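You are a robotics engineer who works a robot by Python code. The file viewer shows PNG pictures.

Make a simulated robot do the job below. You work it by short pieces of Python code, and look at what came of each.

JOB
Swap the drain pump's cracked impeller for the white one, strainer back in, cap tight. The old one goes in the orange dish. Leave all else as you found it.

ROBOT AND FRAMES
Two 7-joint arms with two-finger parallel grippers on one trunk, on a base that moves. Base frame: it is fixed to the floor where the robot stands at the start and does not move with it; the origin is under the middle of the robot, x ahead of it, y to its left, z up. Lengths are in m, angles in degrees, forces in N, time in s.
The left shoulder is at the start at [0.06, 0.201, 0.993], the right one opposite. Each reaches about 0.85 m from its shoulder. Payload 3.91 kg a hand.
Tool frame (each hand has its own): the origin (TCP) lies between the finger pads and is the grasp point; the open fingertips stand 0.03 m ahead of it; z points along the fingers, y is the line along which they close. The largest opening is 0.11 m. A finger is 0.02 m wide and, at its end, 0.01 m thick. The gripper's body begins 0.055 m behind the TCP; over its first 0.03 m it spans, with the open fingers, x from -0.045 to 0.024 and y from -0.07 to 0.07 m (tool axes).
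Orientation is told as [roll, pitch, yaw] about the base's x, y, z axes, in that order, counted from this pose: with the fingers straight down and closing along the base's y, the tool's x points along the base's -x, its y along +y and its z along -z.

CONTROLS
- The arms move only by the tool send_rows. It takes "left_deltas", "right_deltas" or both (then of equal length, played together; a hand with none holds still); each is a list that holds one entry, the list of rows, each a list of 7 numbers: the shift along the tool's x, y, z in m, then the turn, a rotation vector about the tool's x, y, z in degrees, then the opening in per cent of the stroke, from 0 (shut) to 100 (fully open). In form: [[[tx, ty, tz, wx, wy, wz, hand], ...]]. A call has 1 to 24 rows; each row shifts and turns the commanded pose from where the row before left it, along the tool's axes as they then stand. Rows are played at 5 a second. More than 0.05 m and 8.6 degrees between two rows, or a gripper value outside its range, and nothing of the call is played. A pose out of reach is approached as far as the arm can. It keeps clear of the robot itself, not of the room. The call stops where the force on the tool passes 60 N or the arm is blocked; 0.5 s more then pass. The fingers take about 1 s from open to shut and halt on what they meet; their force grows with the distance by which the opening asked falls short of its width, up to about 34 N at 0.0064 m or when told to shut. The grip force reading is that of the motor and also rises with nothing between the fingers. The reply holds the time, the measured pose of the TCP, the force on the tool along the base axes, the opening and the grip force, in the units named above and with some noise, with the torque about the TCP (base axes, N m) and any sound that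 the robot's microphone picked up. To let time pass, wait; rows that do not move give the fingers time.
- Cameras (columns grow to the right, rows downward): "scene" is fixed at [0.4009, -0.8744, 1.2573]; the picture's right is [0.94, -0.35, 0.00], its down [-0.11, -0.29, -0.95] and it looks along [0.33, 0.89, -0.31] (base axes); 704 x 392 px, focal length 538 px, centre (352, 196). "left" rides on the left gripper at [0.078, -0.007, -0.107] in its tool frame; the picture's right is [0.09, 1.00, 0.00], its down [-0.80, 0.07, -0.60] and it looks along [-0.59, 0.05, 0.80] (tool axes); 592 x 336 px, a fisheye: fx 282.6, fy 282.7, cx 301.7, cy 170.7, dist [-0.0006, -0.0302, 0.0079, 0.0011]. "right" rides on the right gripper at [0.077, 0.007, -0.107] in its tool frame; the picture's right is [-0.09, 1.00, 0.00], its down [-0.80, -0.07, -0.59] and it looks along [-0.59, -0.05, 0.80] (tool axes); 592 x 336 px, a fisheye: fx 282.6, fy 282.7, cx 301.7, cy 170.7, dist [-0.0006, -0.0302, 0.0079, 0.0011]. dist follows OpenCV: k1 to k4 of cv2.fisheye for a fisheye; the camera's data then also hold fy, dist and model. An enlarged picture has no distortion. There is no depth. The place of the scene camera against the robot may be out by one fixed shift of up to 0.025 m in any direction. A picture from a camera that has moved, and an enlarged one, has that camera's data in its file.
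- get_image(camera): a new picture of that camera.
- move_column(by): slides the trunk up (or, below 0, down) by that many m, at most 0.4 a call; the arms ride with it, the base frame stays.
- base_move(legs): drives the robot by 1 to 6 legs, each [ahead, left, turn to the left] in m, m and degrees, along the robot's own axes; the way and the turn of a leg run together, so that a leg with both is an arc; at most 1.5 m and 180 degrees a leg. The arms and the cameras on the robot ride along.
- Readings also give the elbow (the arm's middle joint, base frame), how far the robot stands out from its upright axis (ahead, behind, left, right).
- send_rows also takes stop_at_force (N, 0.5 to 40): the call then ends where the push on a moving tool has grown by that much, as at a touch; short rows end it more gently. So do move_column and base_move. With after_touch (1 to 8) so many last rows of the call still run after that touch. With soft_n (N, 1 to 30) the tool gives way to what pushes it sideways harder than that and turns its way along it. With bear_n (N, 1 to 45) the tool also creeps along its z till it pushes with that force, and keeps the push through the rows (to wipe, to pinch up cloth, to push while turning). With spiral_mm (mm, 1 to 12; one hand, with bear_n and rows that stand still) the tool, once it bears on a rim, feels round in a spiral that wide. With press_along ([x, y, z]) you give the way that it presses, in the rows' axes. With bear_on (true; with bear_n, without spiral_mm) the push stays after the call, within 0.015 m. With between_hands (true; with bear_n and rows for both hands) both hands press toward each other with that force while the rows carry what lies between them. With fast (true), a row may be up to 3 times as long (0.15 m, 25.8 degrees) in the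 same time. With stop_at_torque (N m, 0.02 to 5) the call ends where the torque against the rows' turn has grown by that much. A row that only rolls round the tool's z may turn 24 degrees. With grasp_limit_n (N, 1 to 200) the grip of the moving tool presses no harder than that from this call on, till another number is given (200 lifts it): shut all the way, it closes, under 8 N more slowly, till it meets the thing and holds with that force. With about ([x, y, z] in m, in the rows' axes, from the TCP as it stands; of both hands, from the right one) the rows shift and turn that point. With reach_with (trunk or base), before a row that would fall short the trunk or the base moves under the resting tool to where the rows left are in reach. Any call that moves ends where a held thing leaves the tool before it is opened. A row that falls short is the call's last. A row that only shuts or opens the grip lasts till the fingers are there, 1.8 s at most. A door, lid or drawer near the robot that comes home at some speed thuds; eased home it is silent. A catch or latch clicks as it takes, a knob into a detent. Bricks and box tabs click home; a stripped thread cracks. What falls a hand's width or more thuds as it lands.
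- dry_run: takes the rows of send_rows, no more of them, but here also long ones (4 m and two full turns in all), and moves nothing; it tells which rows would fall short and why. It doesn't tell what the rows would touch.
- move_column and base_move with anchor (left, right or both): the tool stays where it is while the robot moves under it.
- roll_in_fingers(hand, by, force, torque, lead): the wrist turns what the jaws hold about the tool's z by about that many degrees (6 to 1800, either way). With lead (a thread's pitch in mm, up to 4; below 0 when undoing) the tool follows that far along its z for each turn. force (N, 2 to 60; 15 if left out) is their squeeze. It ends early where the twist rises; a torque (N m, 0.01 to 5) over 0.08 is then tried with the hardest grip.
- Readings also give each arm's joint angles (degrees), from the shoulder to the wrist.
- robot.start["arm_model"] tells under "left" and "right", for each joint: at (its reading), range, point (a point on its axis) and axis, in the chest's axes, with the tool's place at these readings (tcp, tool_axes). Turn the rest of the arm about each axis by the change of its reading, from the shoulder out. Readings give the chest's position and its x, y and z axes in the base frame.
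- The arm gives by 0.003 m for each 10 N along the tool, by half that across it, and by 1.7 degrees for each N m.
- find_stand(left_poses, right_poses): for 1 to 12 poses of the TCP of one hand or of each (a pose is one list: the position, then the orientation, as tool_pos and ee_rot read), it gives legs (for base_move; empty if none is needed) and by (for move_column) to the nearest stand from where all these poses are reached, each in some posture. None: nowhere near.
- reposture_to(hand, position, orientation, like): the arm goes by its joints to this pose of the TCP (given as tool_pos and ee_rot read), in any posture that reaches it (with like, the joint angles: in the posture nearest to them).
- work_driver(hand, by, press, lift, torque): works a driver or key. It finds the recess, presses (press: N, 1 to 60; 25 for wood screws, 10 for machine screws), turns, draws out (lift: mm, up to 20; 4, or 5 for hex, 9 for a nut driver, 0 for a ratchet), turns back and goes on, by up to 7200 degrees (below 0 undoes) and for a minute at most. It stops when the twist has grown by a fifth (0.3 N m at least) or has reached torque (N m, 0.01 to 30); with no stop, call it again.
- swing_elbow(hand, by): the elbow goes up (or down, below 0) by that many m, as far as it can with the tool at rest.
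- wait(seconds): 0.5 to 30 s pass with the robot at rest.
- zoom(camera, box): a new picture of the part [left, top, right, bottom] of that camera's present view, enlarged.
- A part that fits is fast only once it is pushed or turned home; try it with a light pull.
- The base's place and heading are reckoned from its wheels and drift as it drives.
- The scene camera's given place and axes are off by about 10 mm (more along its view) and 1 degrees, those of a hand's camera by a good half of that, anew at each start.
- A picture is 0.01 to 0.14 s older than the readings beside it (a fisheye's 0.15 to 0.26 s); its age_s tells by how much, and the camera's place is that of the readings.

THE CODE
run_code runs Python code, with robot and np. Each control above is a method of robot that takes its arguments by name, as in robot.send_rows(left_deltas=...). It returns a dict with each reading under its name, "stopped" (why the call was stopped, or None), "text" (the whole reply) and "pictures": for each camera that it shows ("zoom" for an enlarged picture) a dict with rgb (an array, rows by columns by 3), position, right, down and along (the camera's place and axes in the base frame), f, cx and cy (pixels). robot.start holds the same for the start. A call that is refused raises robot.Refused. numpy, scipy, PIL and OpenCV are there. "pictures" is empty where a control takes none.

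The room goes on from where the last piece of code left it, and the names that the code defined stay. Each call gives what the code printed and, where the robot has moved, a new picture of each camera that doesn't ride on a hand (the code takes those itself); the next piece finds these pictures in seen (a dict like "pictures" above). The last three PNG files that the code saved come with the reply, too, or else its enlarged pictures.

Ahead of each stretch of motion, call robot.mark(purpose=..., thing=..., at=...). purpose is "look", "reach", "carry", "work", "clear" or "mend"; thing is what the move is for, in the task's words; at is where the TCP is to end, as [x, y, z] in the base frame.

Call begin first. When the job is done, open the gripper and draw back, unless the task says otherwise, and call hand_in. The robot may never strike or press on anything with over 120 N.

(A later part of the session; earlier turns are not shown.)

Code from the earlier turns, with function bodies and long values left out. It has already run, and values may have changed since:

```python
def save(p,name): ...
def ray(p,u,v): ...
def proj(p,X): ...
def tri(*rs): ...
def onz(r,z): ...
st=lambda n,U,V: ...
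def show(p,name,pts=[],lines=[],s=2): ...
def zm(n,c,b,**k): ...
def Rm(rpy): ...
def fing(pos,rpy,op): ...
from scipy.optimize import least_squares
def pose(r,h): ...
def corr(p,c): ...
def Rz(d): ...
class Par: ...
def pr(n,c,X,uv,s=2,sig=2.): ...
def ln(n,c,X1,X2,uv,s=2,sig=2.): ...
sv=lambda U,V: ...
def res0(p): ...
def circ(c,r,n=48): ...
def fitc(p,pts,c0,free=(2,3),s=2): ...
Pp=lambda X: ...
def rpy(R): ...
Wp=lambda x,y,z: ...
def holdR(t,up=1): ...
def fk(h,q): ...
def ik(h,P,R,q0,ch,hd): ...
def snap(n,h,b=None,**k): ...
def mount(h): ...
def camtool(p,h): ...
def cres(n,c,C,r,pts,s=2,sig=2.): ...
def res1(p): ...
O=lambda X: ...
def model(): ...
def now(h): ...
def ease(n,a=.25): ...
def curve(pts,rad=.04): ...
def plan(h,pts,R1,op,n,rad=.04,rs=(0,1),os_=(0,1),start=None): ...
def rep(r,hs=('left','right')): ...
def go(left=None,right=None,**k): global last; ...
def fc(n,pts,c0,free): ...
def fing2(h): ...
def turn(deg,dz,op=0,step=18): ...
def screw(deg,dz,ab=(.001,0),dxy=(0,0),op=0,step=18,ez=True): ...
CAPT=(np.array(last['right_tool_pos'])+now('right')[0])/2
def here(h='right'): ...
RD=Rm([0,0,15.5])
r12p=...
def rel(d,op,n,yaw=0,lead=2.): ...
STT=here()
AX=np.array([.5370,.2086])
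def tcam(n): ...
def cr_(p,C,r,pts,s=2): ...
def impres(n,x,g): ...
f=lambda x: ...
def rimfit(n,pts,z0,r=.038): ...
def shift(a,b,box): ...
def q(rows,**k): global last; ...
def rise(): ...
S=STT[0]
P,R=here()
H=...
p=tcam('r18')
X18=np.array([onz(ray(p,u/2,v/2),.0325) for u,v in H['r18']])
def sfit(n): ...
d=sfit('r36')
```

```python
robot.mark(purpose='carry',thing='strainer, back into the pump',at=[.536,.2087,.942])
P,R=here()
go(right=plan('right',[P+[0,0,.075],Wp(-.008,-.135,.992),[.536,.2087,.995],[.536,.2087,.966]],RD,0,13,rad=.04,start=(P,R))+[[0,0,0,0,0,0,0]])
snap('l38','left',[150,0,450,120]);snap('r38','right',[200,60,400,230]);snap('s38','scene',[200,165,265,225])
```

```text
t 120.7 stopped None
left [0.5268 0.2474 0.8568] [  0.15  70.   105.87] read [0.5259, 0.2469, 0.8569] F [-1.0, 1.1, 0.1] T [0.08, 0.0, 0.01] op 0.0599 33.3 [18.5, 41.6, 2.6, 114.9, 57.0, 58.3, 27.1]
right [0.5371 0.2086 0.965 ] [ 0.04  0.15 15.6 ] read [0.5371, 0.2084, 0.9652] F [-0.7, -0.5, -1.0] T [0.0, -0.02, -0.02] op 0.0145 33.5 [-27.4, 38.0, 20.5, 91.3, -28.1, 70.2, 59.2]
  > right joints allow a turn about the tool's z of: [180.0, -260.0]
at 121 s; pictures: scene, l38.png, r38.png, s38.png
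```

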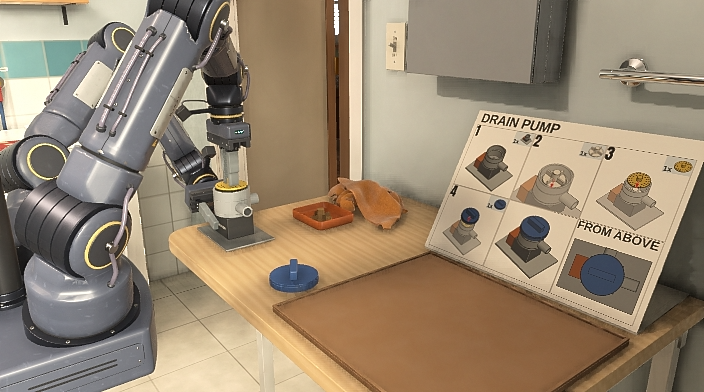

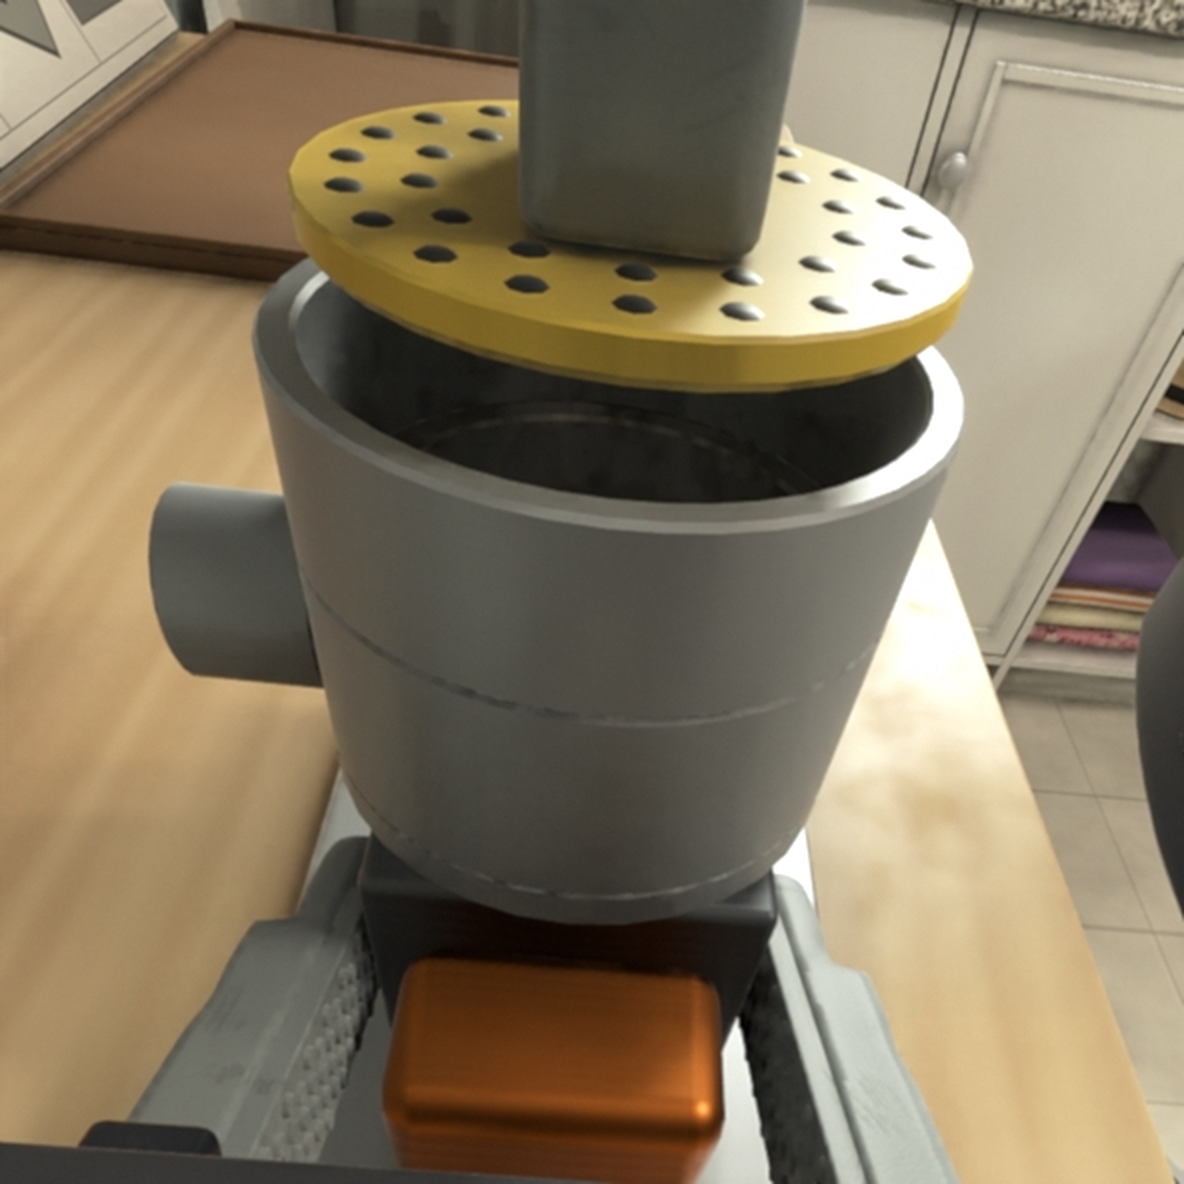

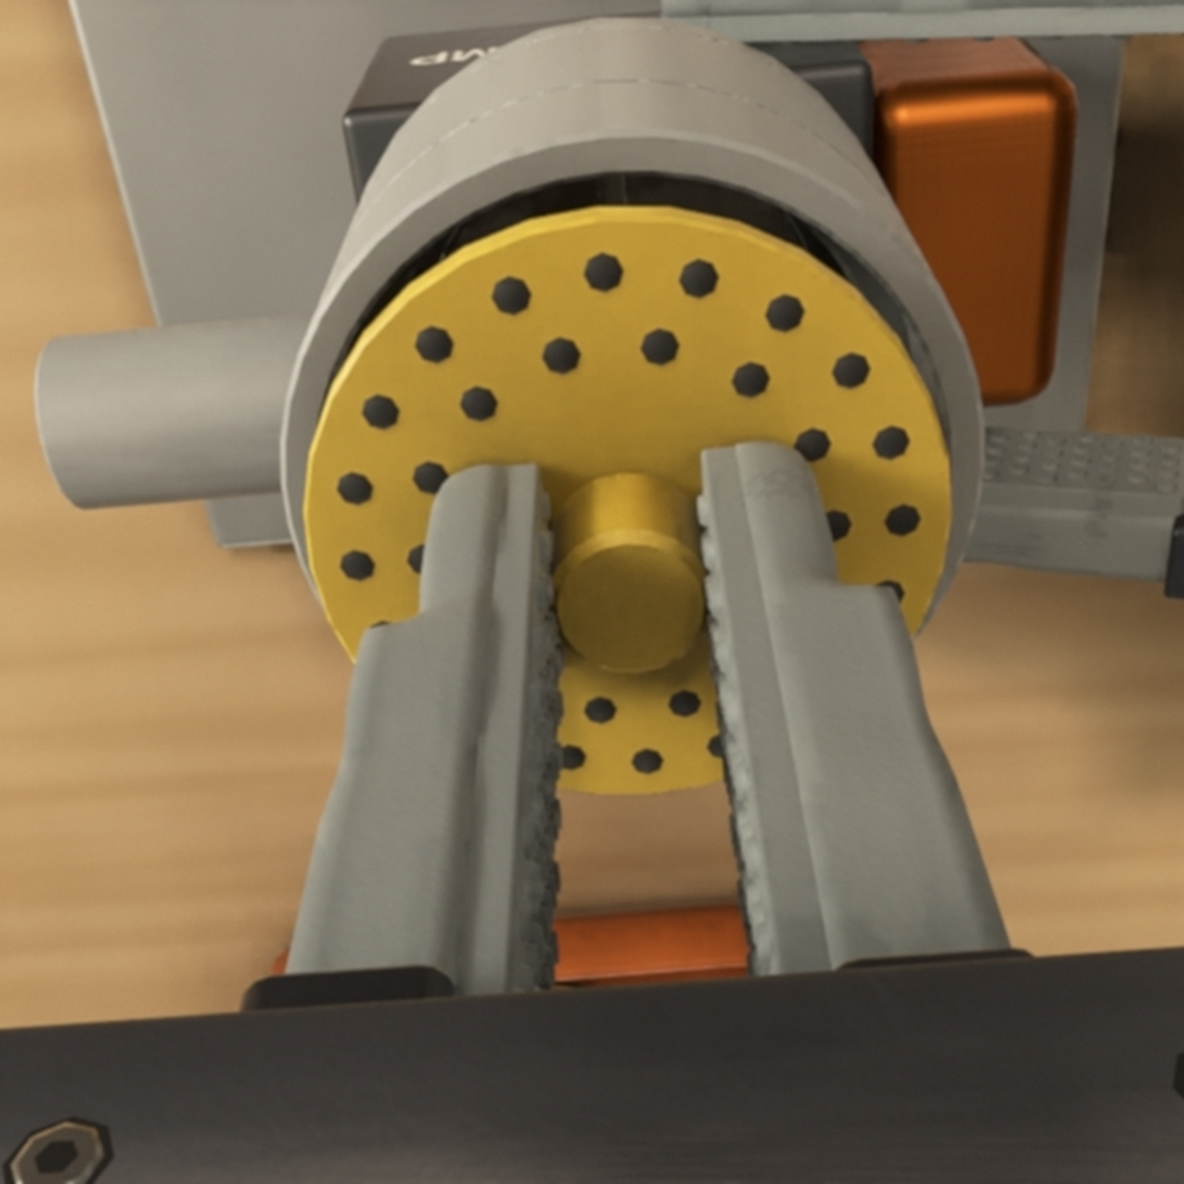

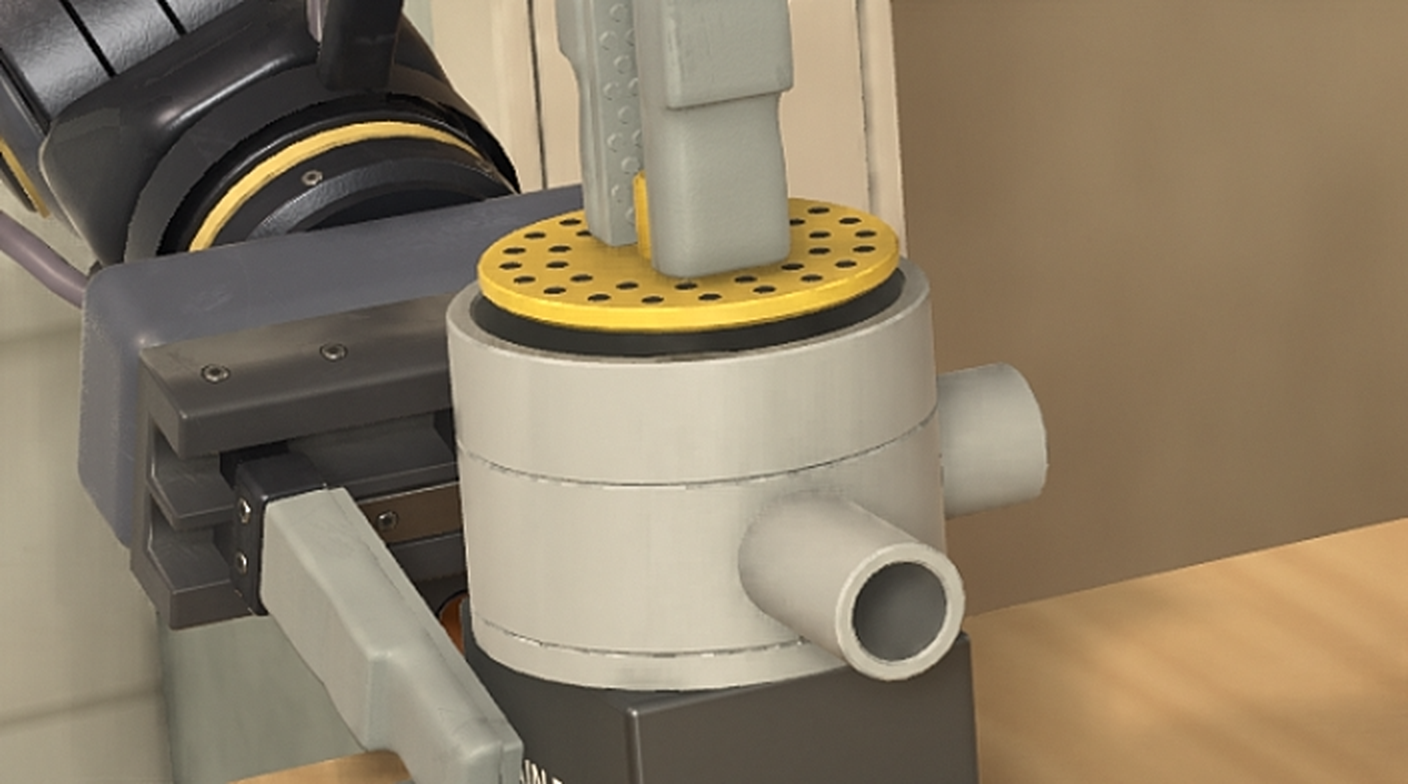

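```python
c=fc('l38',[(254,335),(300,265),(770,257),(940,352),(963,410),(930,470),(840,508),(720,522),(560,514),(400,470),(290,400)],[*AX,.927,.038],(0,1,2))
s_=fc('l38',[(288,175),(320,133),(400,106),(490,99),(820,152),(920,198),(970,255),(940,303),(850,333),(720,338),(560,323),(420,285),(320,228)],[*AX,.935,.0329],(0,1,2));print(Pp(s_[:3])-Pp(c[:3]))
c=fc('s38',[(446,312),(470,284),(915,265),(932,288),(880,333),(780,356),(660,363),(540,355),(470,337)],[.539,.2095,.927,.0385],(0,2,3))
s_=fc('s38',[(478,270),(500,238),(560,213),(800,197),(870,210),(900,240),(860,275),(780,297),(660,309),(560,305),(500,290)],[.539,.2095,.935,.033],(0,2,3));print(s_-c)
a=rimfit('r38',[(280,445),(310,320),(390,217),(500,150),(630,127),(760,150),(880,226),(955,332),(983,450),(962,560),(925,630),(295,550)],.04)
b=rimfit('r38',[(304,510),(330,392),(400,298),(500,236),(630,212),(760,234),(860,300),(930,395),(950,500),(930,595),(640,794),(345,645)],.033,r=.0329);print(a-b)
```

```text
l38 [0.538  0.2078 0.9268 0.038 ] pump [-0.0016 -0.0013  0.9268] tool [0.0798 0.     0.0148] rms 1.7
l38 [0.5374 0.208  0.9385 0.0329] pump [-0.0021 -0.001   0.9385] tool [0.0907 0.0005 0.0104] rms 2.3
[-0.0005  0.0003  0.0117]
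s38 [0.5396 0.2095 0.9262 0.038 ] pump [ 0.0004 -0.0001  0.9262] tool  rms 3.1
s38 [0.5399 0.2095 0.934  0.0333] pump [ 0.0006 -0.0002  0.934 ] tool  rms 0.7
[ 0.0003  0.      0.0077 -0.0047]
r38 [-0.0013  0.0004  0.0424] 2.6
r38 [-0.0004 -0.0001  0.0313] 1.3
[-0.0009  0.0005  0.0112]
at 121 s; pictures: none, as the robot has not moved
```

```python
go(right=[[-.0004,.0004,.002,0,0,0,0]]+[[0,0,.0022,0,0,0,0]]*8+[[0,0,.0013,0,0,0,0]]*9,stop_at_force=5)
snap('l39','left',[150,0,450,120]);snap('r39','right',[200,60,400,230])
```

```text
t 124.3 stopped stopped in row 16 (right hand): the force on the tool changed by as much as was asked; the commanded pose now lies on the row's line, as far along as the tool got
left [0.5268 0.2474 0.8568] [  0.15  70.   105.87] read [0.5259, 0.2469, 0.8569] F [-1.1, 0.6, 0.1] T [0.08, 0.0, 0.01] op 0.0599 34.0 [18.5, 41.6, 2.6, 114.9, 57.0, 58.3, 27.1]
right [0.5372 0.2079 0.9418] [ 0.18  0.05 15.63] read [0.5365, 0.2088, 0.9415] F [0.3, 0.0, 0.3] T [-0.01, 0.02, -0.01] op 0.0145 33.5 [-27.2, 39.5, 19.5, 93.4, -29.1, 66.5, 59.9]
  > right joints allow a turn about the tool's z of: [180.0, -260.0]
  > stopped in row 16 (right hand): the force on the tool changed by as much as was asked; the commanded pose now lies on the row's line, as far along as the tool got
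at 124 s; pictures: scene, l39.png, r39.png
```

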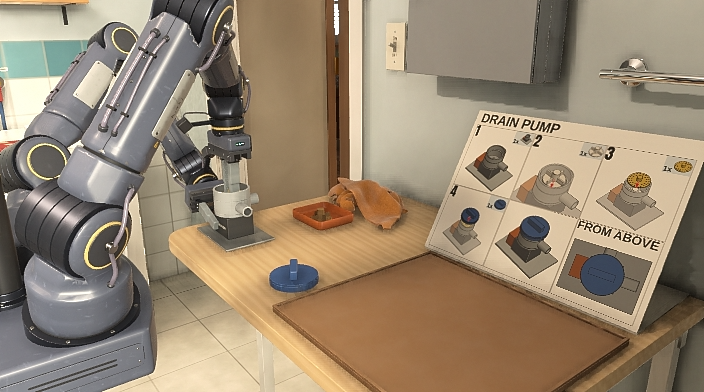

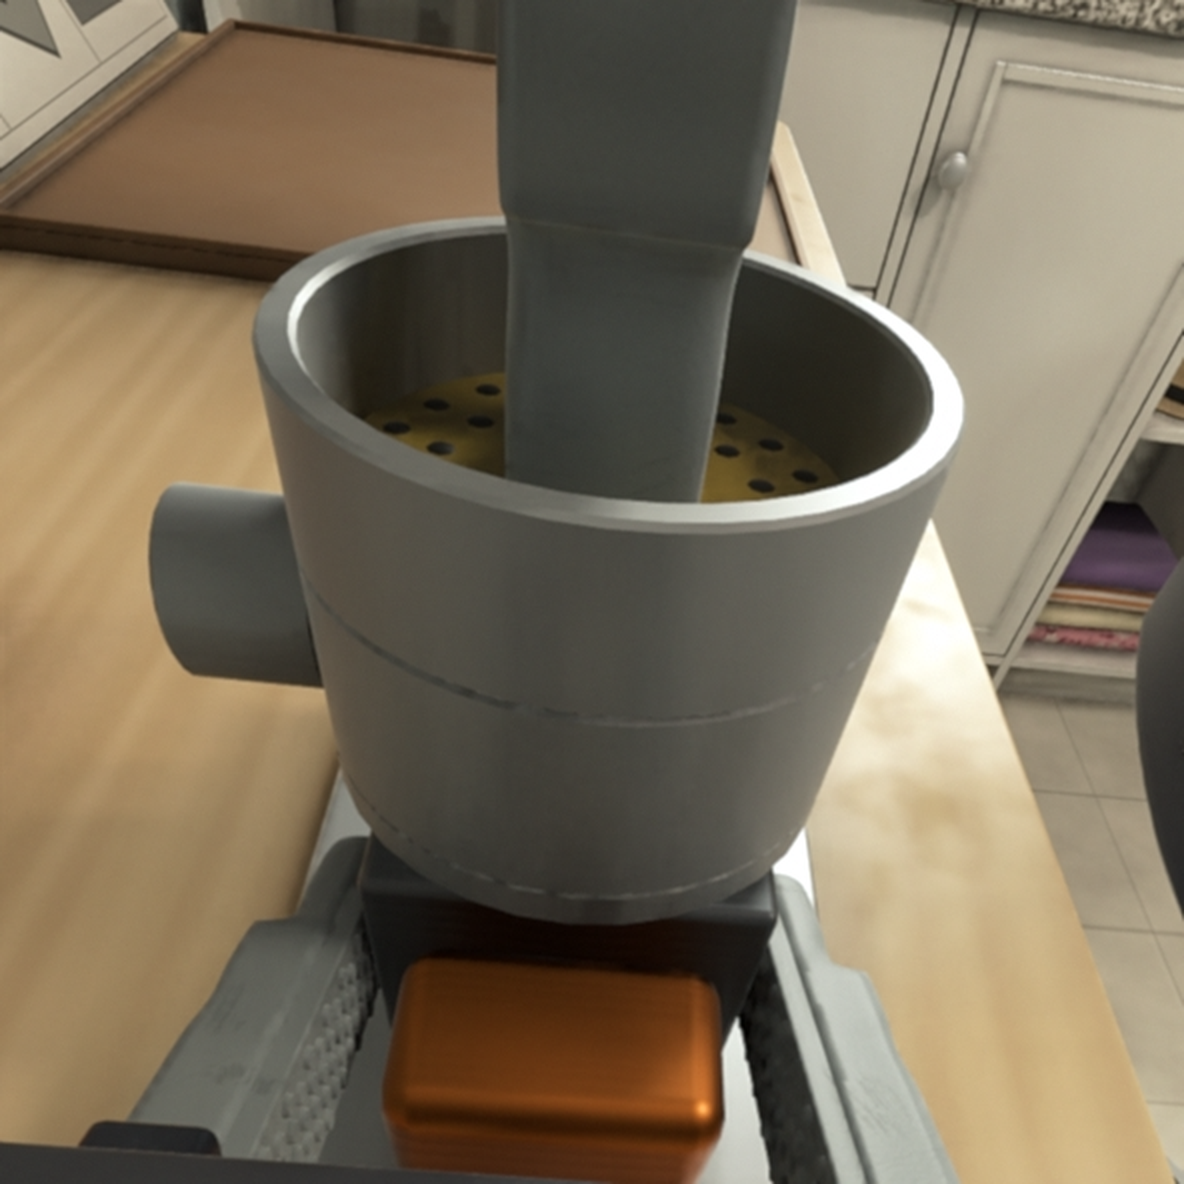

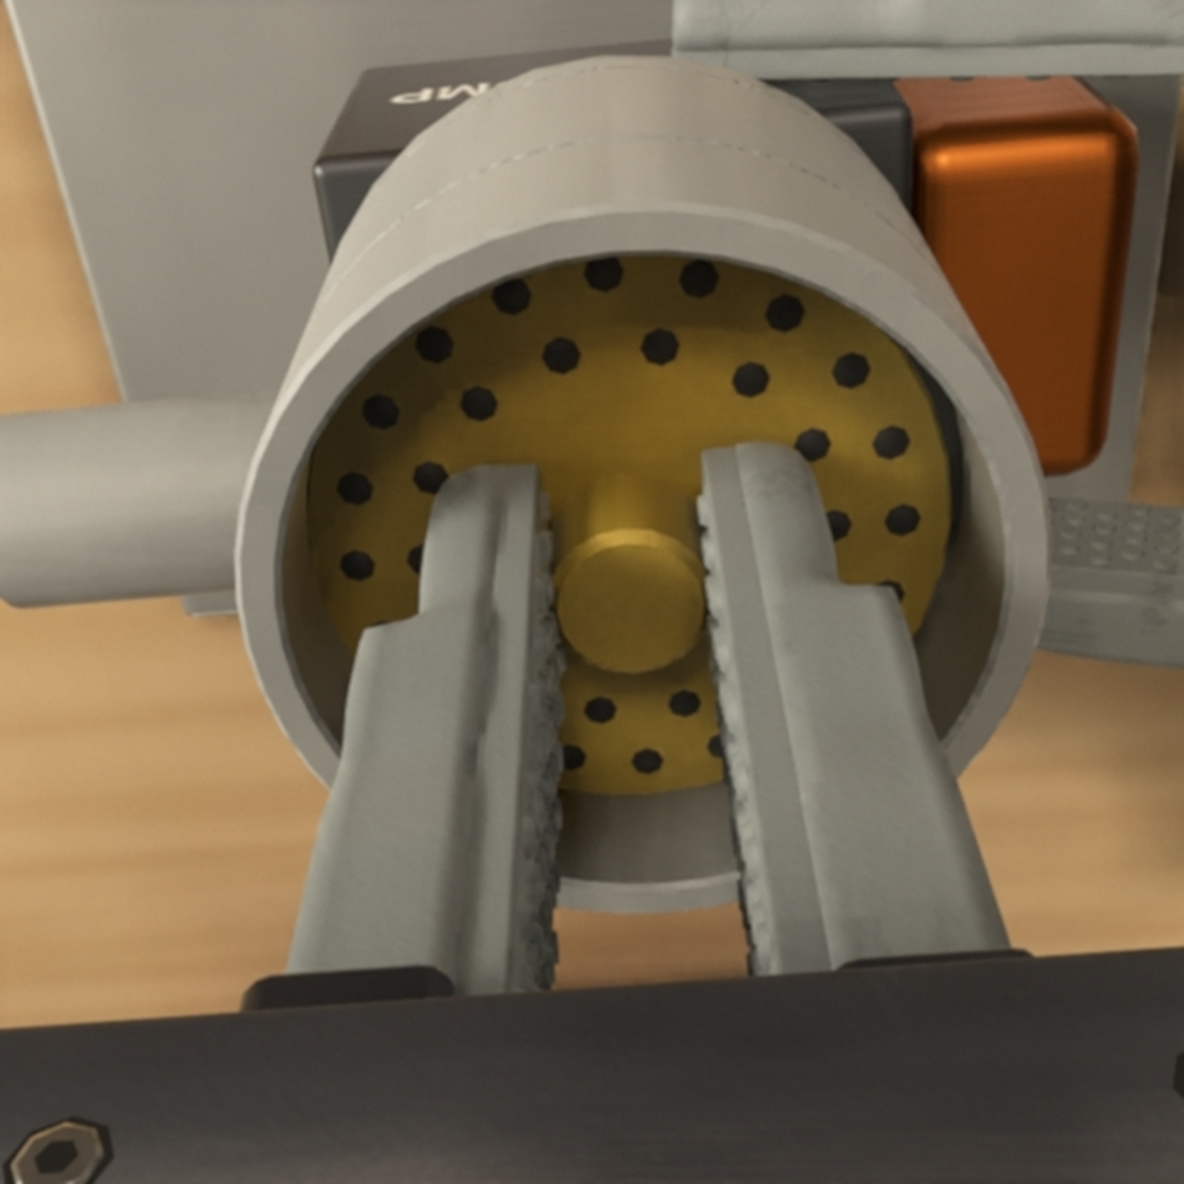

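```python
go(right=[[.0005,.0007,.0003,0,0,0,0],[0,0,.0015,0,0,0,0]])
robot.mark(purpose='clear',thing='strainer',at=[.5365,.209,.975])
go(right=[[0,0,0,0,0,0,24]])
robot.mark(purpose='reach',thing='cap',at=[float(x) for x in CAPT])
P,R=here();C=np.array([.5988,-.0494,.8662]);RC=Rm([0,0,74.6])
go(right=plan('right',[P+[0,0,.045],Wp(-.008,-.2,.98),C+[0,0,.06],C+[0,0,.022]],RC,28,14,rad=.03,rs=(.1,.88),os_=(.2,.6),start=(P,R))+[[0,0,0,0,0,0,28]])
snap('l40','left',[150,0,450,120]);snap('r40','right',[200,60,400,230]);snap('s40','scene',[200,175,265,235])
print(shift('l13','l40',[520,320,720,470]),shift('s13','s40',[620,150,770,222]))
```

```text
t 124.9 stopped None
left [0.5268 0.2474 0.8568] [  0.15  70.   105.87] read [0.5259, 0.2469, 0.8569] F [0.2, 1.0, -0.5] T [-0.01, -0.01, -0.02] op 0.0599 33.4 [18.6, 41.6, 2.6, 114.9, 57.0, 58.3, 27.1]
right [0.5353 0.2097 0.9417] [ 0.06 -0.07 15.6 ] read [0.5367, 0.2095, 0.941] F [1.4, -1.2, 5.3] T [0.05, 0.03, 0.02] op 0.0145 34.2 [-27.3, 39.6, 19.5, 93.4, -29.2, 66.5, 60.1]
  > right joints allow a turn about the tool's z of: [180.0, -260.0]
t 126.1 stopped None
left [0.5268 0.2474 0.8568] [  0.14  70.   105.87] read [0.5259, 0.2469, 0.8569] F [-1.2, 0.4, 0.1] T [0.06, -0.03, 0.0] op 0.0599 34.4 [18.5, 41.6, 2.6, 114.9, 57.0, 58.3, 27.1]
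right [0.5362 0.2089 0.9423] [-0.03  0.03 15.54] read [0.5371, 0.2091, 0.942] F [0.8, -0.4, 0.7] T [0.01, -0.06, 0.0] op 0.0265 0.0 [-27.4, 39.7, 19.4, 93.3, -29.1, 66.5, 60.1]
  > right joints allow a turn about the tool's z of: [180.0, -260.0]
t 129.2 stopped None
left [0.5268 0.2475 0.8568] [  0.15  70.05 105.84] read [0.5259, 0.2469, 0.8569] F [-1.1, 2.6, -0.4] T [0.04, 0.0, 0.01] op 0.0599 33.9 [18.6, 41.7, 2.6, 114.9, 56.9, 58.5, 27.1]
right [ 0.5979 -0.0499  0.8844] [-0.07 -0.06 74.45] read [0.5981, -0.0487, 0.885] F [-0.1, -0.6, -0.7] T [-0.04, -0.02, 0.01] op 0.0297 0.1 [12.1, 19.5, 18.7, 117.4, -34.3, 51.4, -29.8]
  > right joints allow a turn about the tool's z of: [290.0, -170.0]
[0.438  0.7143] [-2.4696 -0.1284]
at 129 s; pictures: scene, l40.png, r40.png, s40.png
```

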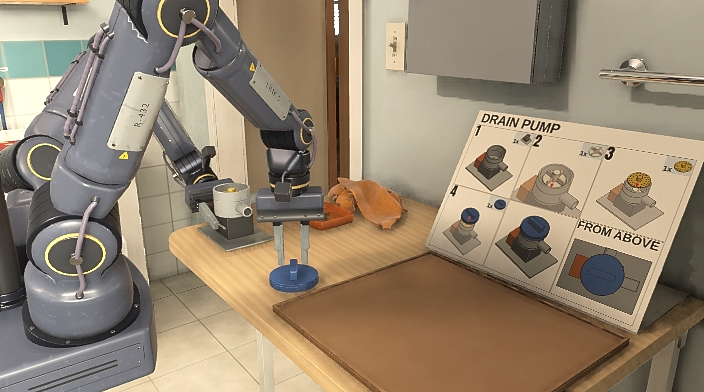

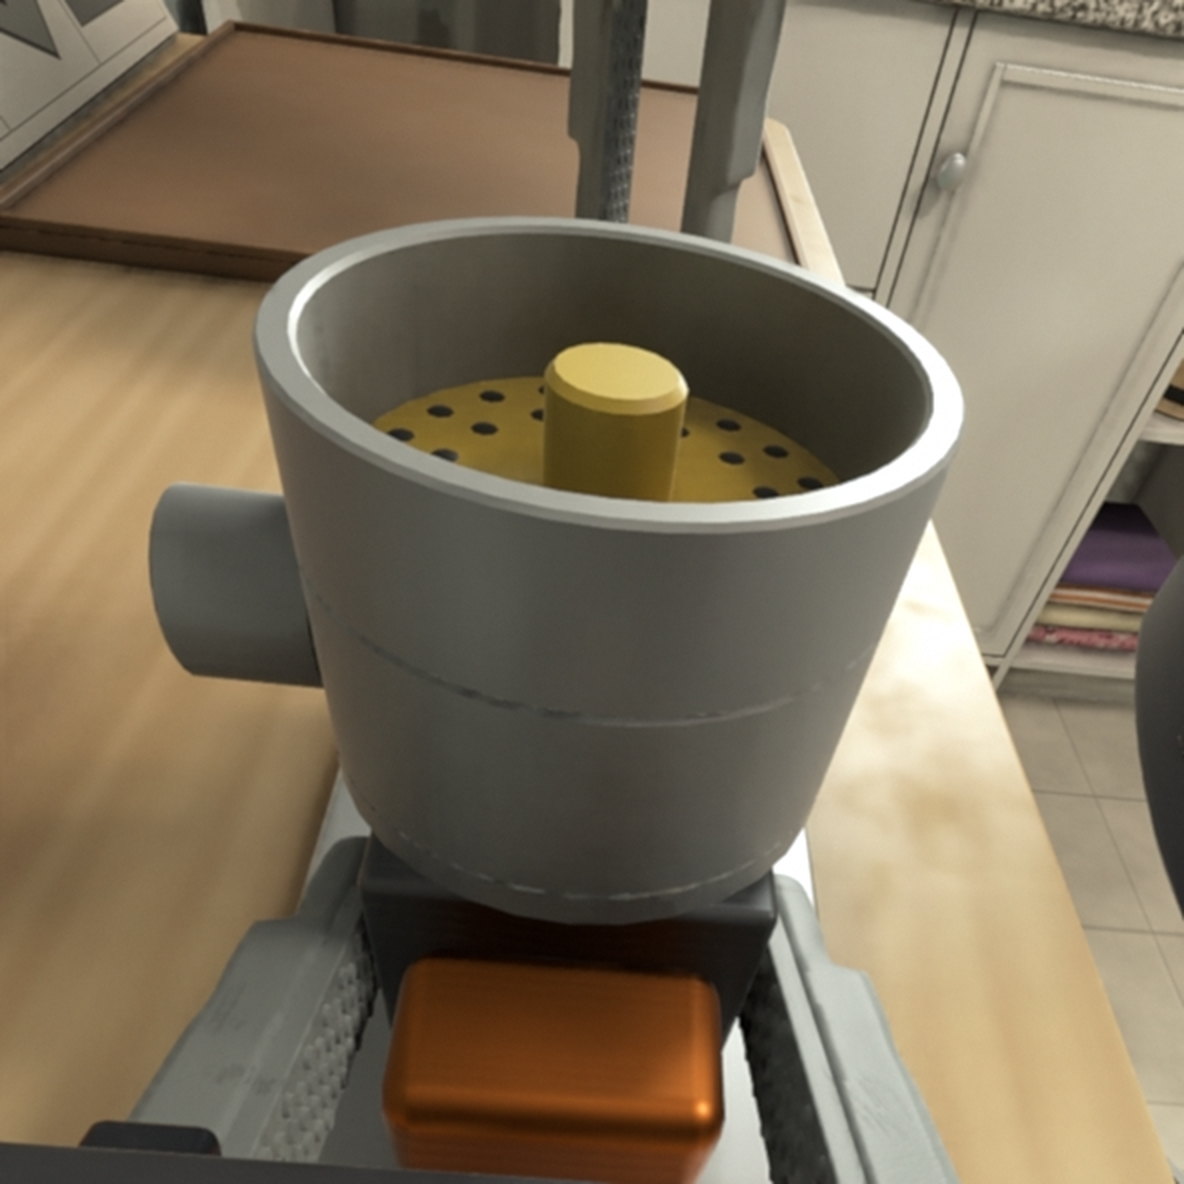

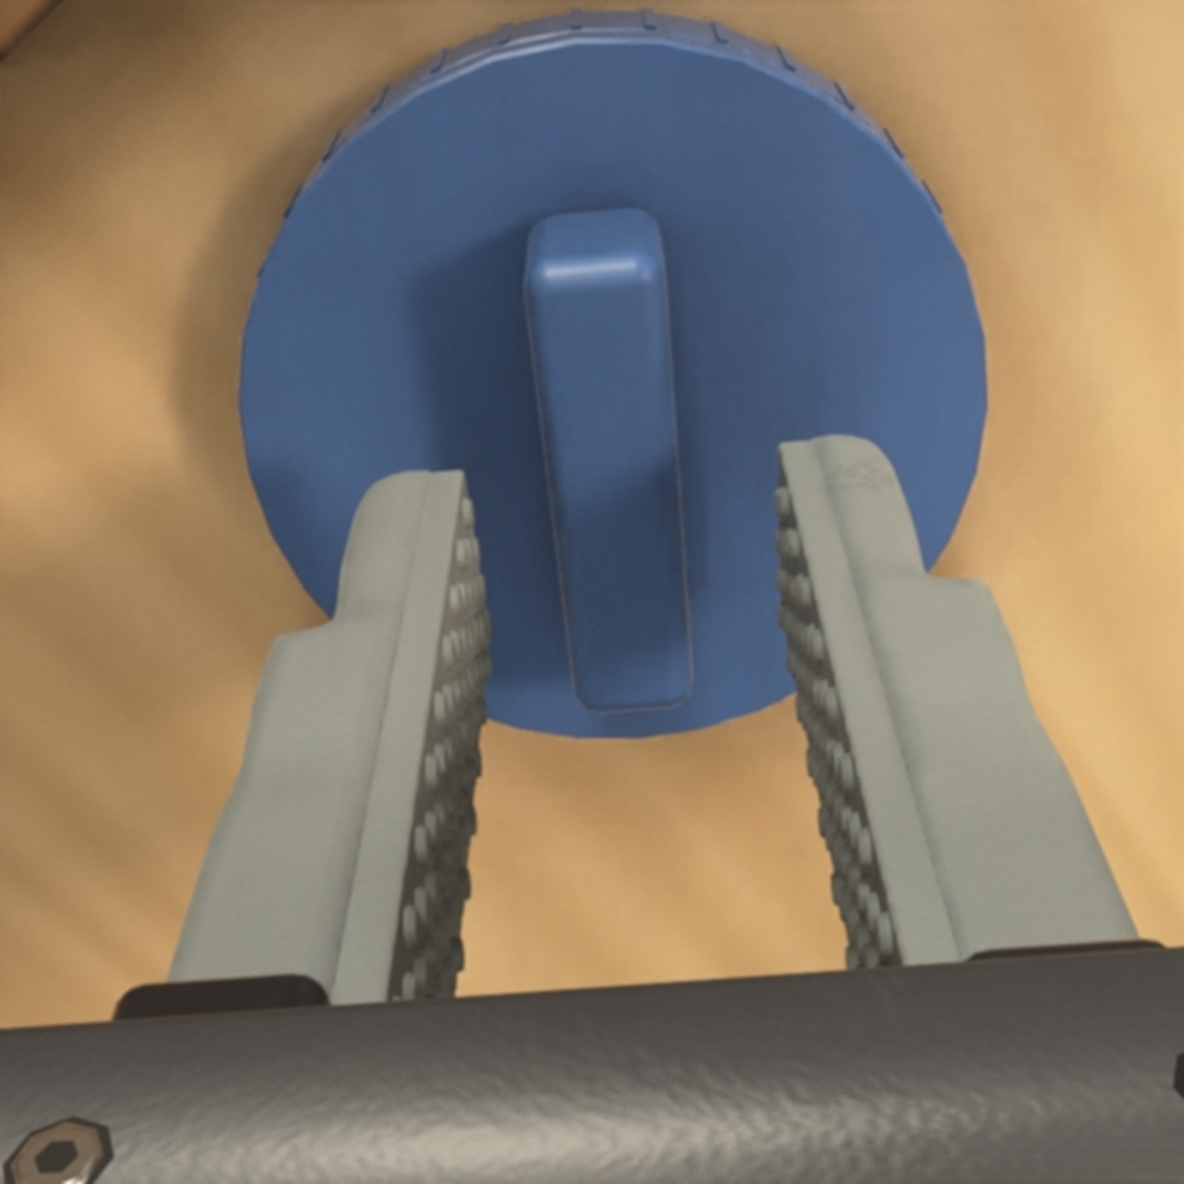

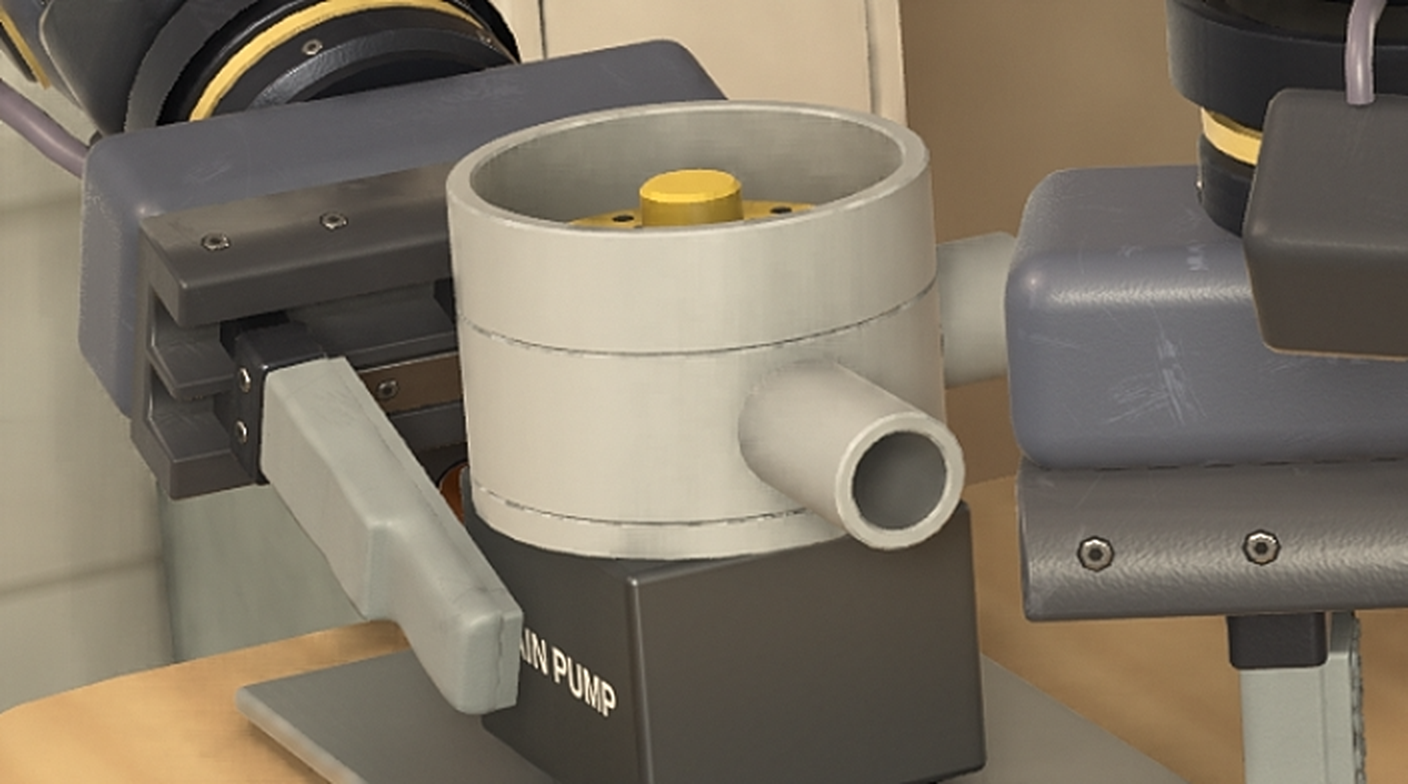

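```python
a=rimfit('r40',[(239,400),(262,272),(325,165),(440,75),(580,42),(720,54),(845,115),(940,215),(985,335),(980,460),(935,560),(620,738),(500,722),(305,590),(255,495)],.052,r=.0427)
b=rimfit('r14',r12p,.033,r=.0427);d=a-b;print(d)
assert abs(d[2]-.02)<.003
go(right=rel([d[0]-.0002,d[1]*.7,d[2]],20,4)+[[0,0,0,0,0,0,0]])
snap('r41','right',[200,60,400,230])
```

```text
r40 [-0.0005 -0.0011  0.0554] 1.8
r14 [-0.0003 -0.0001  0.0329] 2.5
[-0.0002 -0.0011  0.0225]
t 131.0 stopped None
left [0.5268 0.2475 0.8568] [  0.16  70.05 105.85] read [0.526, 0.2469, 0.8569] F [0.6, 2.1, 0.5] T [0.04, -0.04, -0.02] op 0.0599 34.2 [18.6, 41.8, 2.6, 114.8, 56.9, 58.4, 27.1]
right [ 0.5978 -0.0482  0.8642] [ 0.02 -0.16 74.53] read [0.5996, -0.0489, 0.8643] F [-1.2, 1.0, 4.9] T [-0.11, 0.06, 0.0] op 0.0129 34.0 [13.9, 22.6, 19.5, 118.4, -37.8, 48.3, -27.0]
  > right joints allow a turn about the tool's z of: [290.0, -170.0]
at 131 s; pictures: scene, r41.png
```

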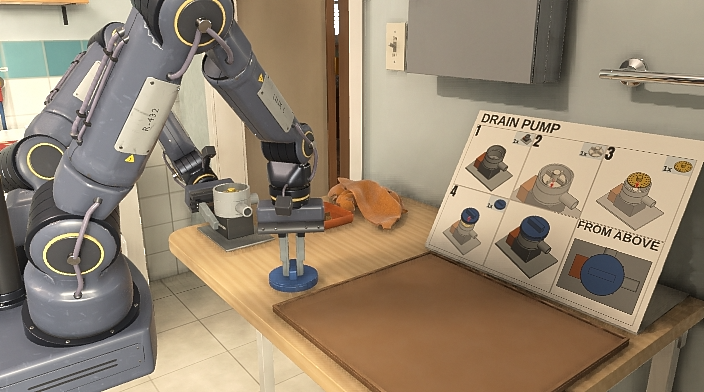

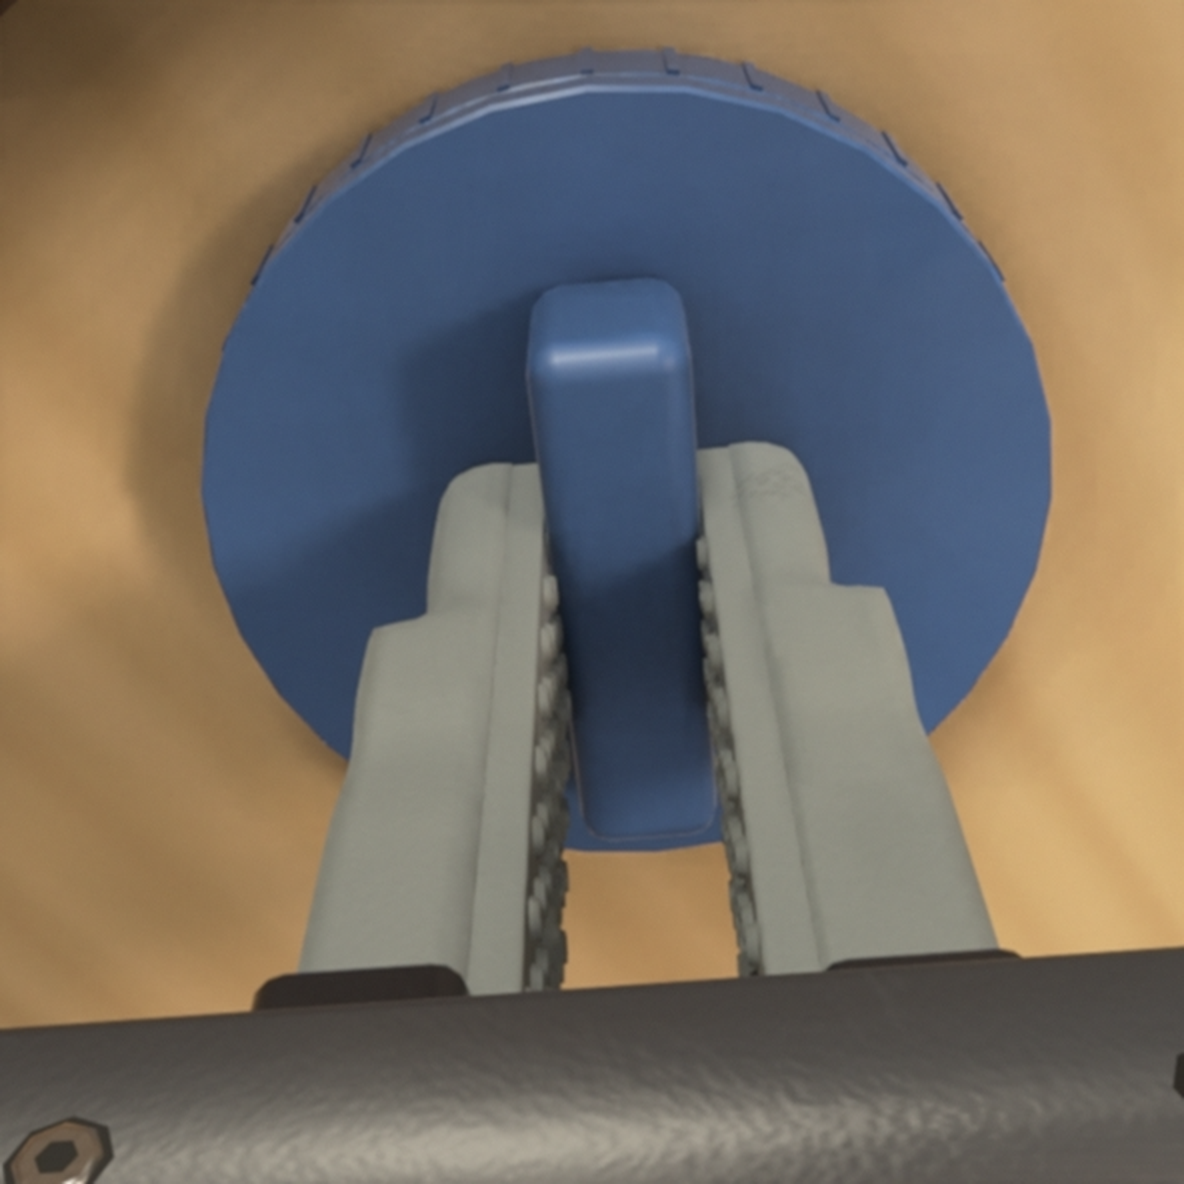

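```python
robot.mark(purpose='carry',thing='cap, onto the pump',at=[.5364,.2092,.968])
P,R=here();RS=Rm([0,0,113])
go(right=plan('right',[P+[0,0,.07],Wp(-.008,-.15,1.005),[.5364,.2092,1.005],[.5364,.2092,.9765]],RS,0,15,rad=.045,rs=(.08,.9),start=(P-[0,0,.0015],R))+[[0,0,0,0,0,0,0]])
snap('l42','left',[150,0,450,120]);snap('r42','right',[200,40,400,230]);snap('s42','scene',[200,165,265,225])
```

```text
t 134.3 stopped None
left [0.5276 0.2484 0.8564] [ -0.32  69.95 105.42] read [0.5259, 0.2469, 0.8569] F [-0.6, 0.5, 1.4] T [0.1, -0.01, 0.08] op 0.0599 34.0 [18.6, 41.6, 2.6, 115.0, 57.0, 58.3, 27.1]
right [0.5354 0.2091 0.9752] [  0.29   0.01 112.98] read [0.5362, 0.2076, 0.976] F [0.0, -0.2, -0.2] T [-0.02, 0.02, 0.01] op 0.0129 34.3 [-18.3, 40.5, 35.4, 90.2, -36.0, 75.9, -32.0]
  > right joints allow a turn about the tool's z of: [280.0, -160.0]
at 134 s; pictures: scene, l42.png, r42.png, s42.png
```

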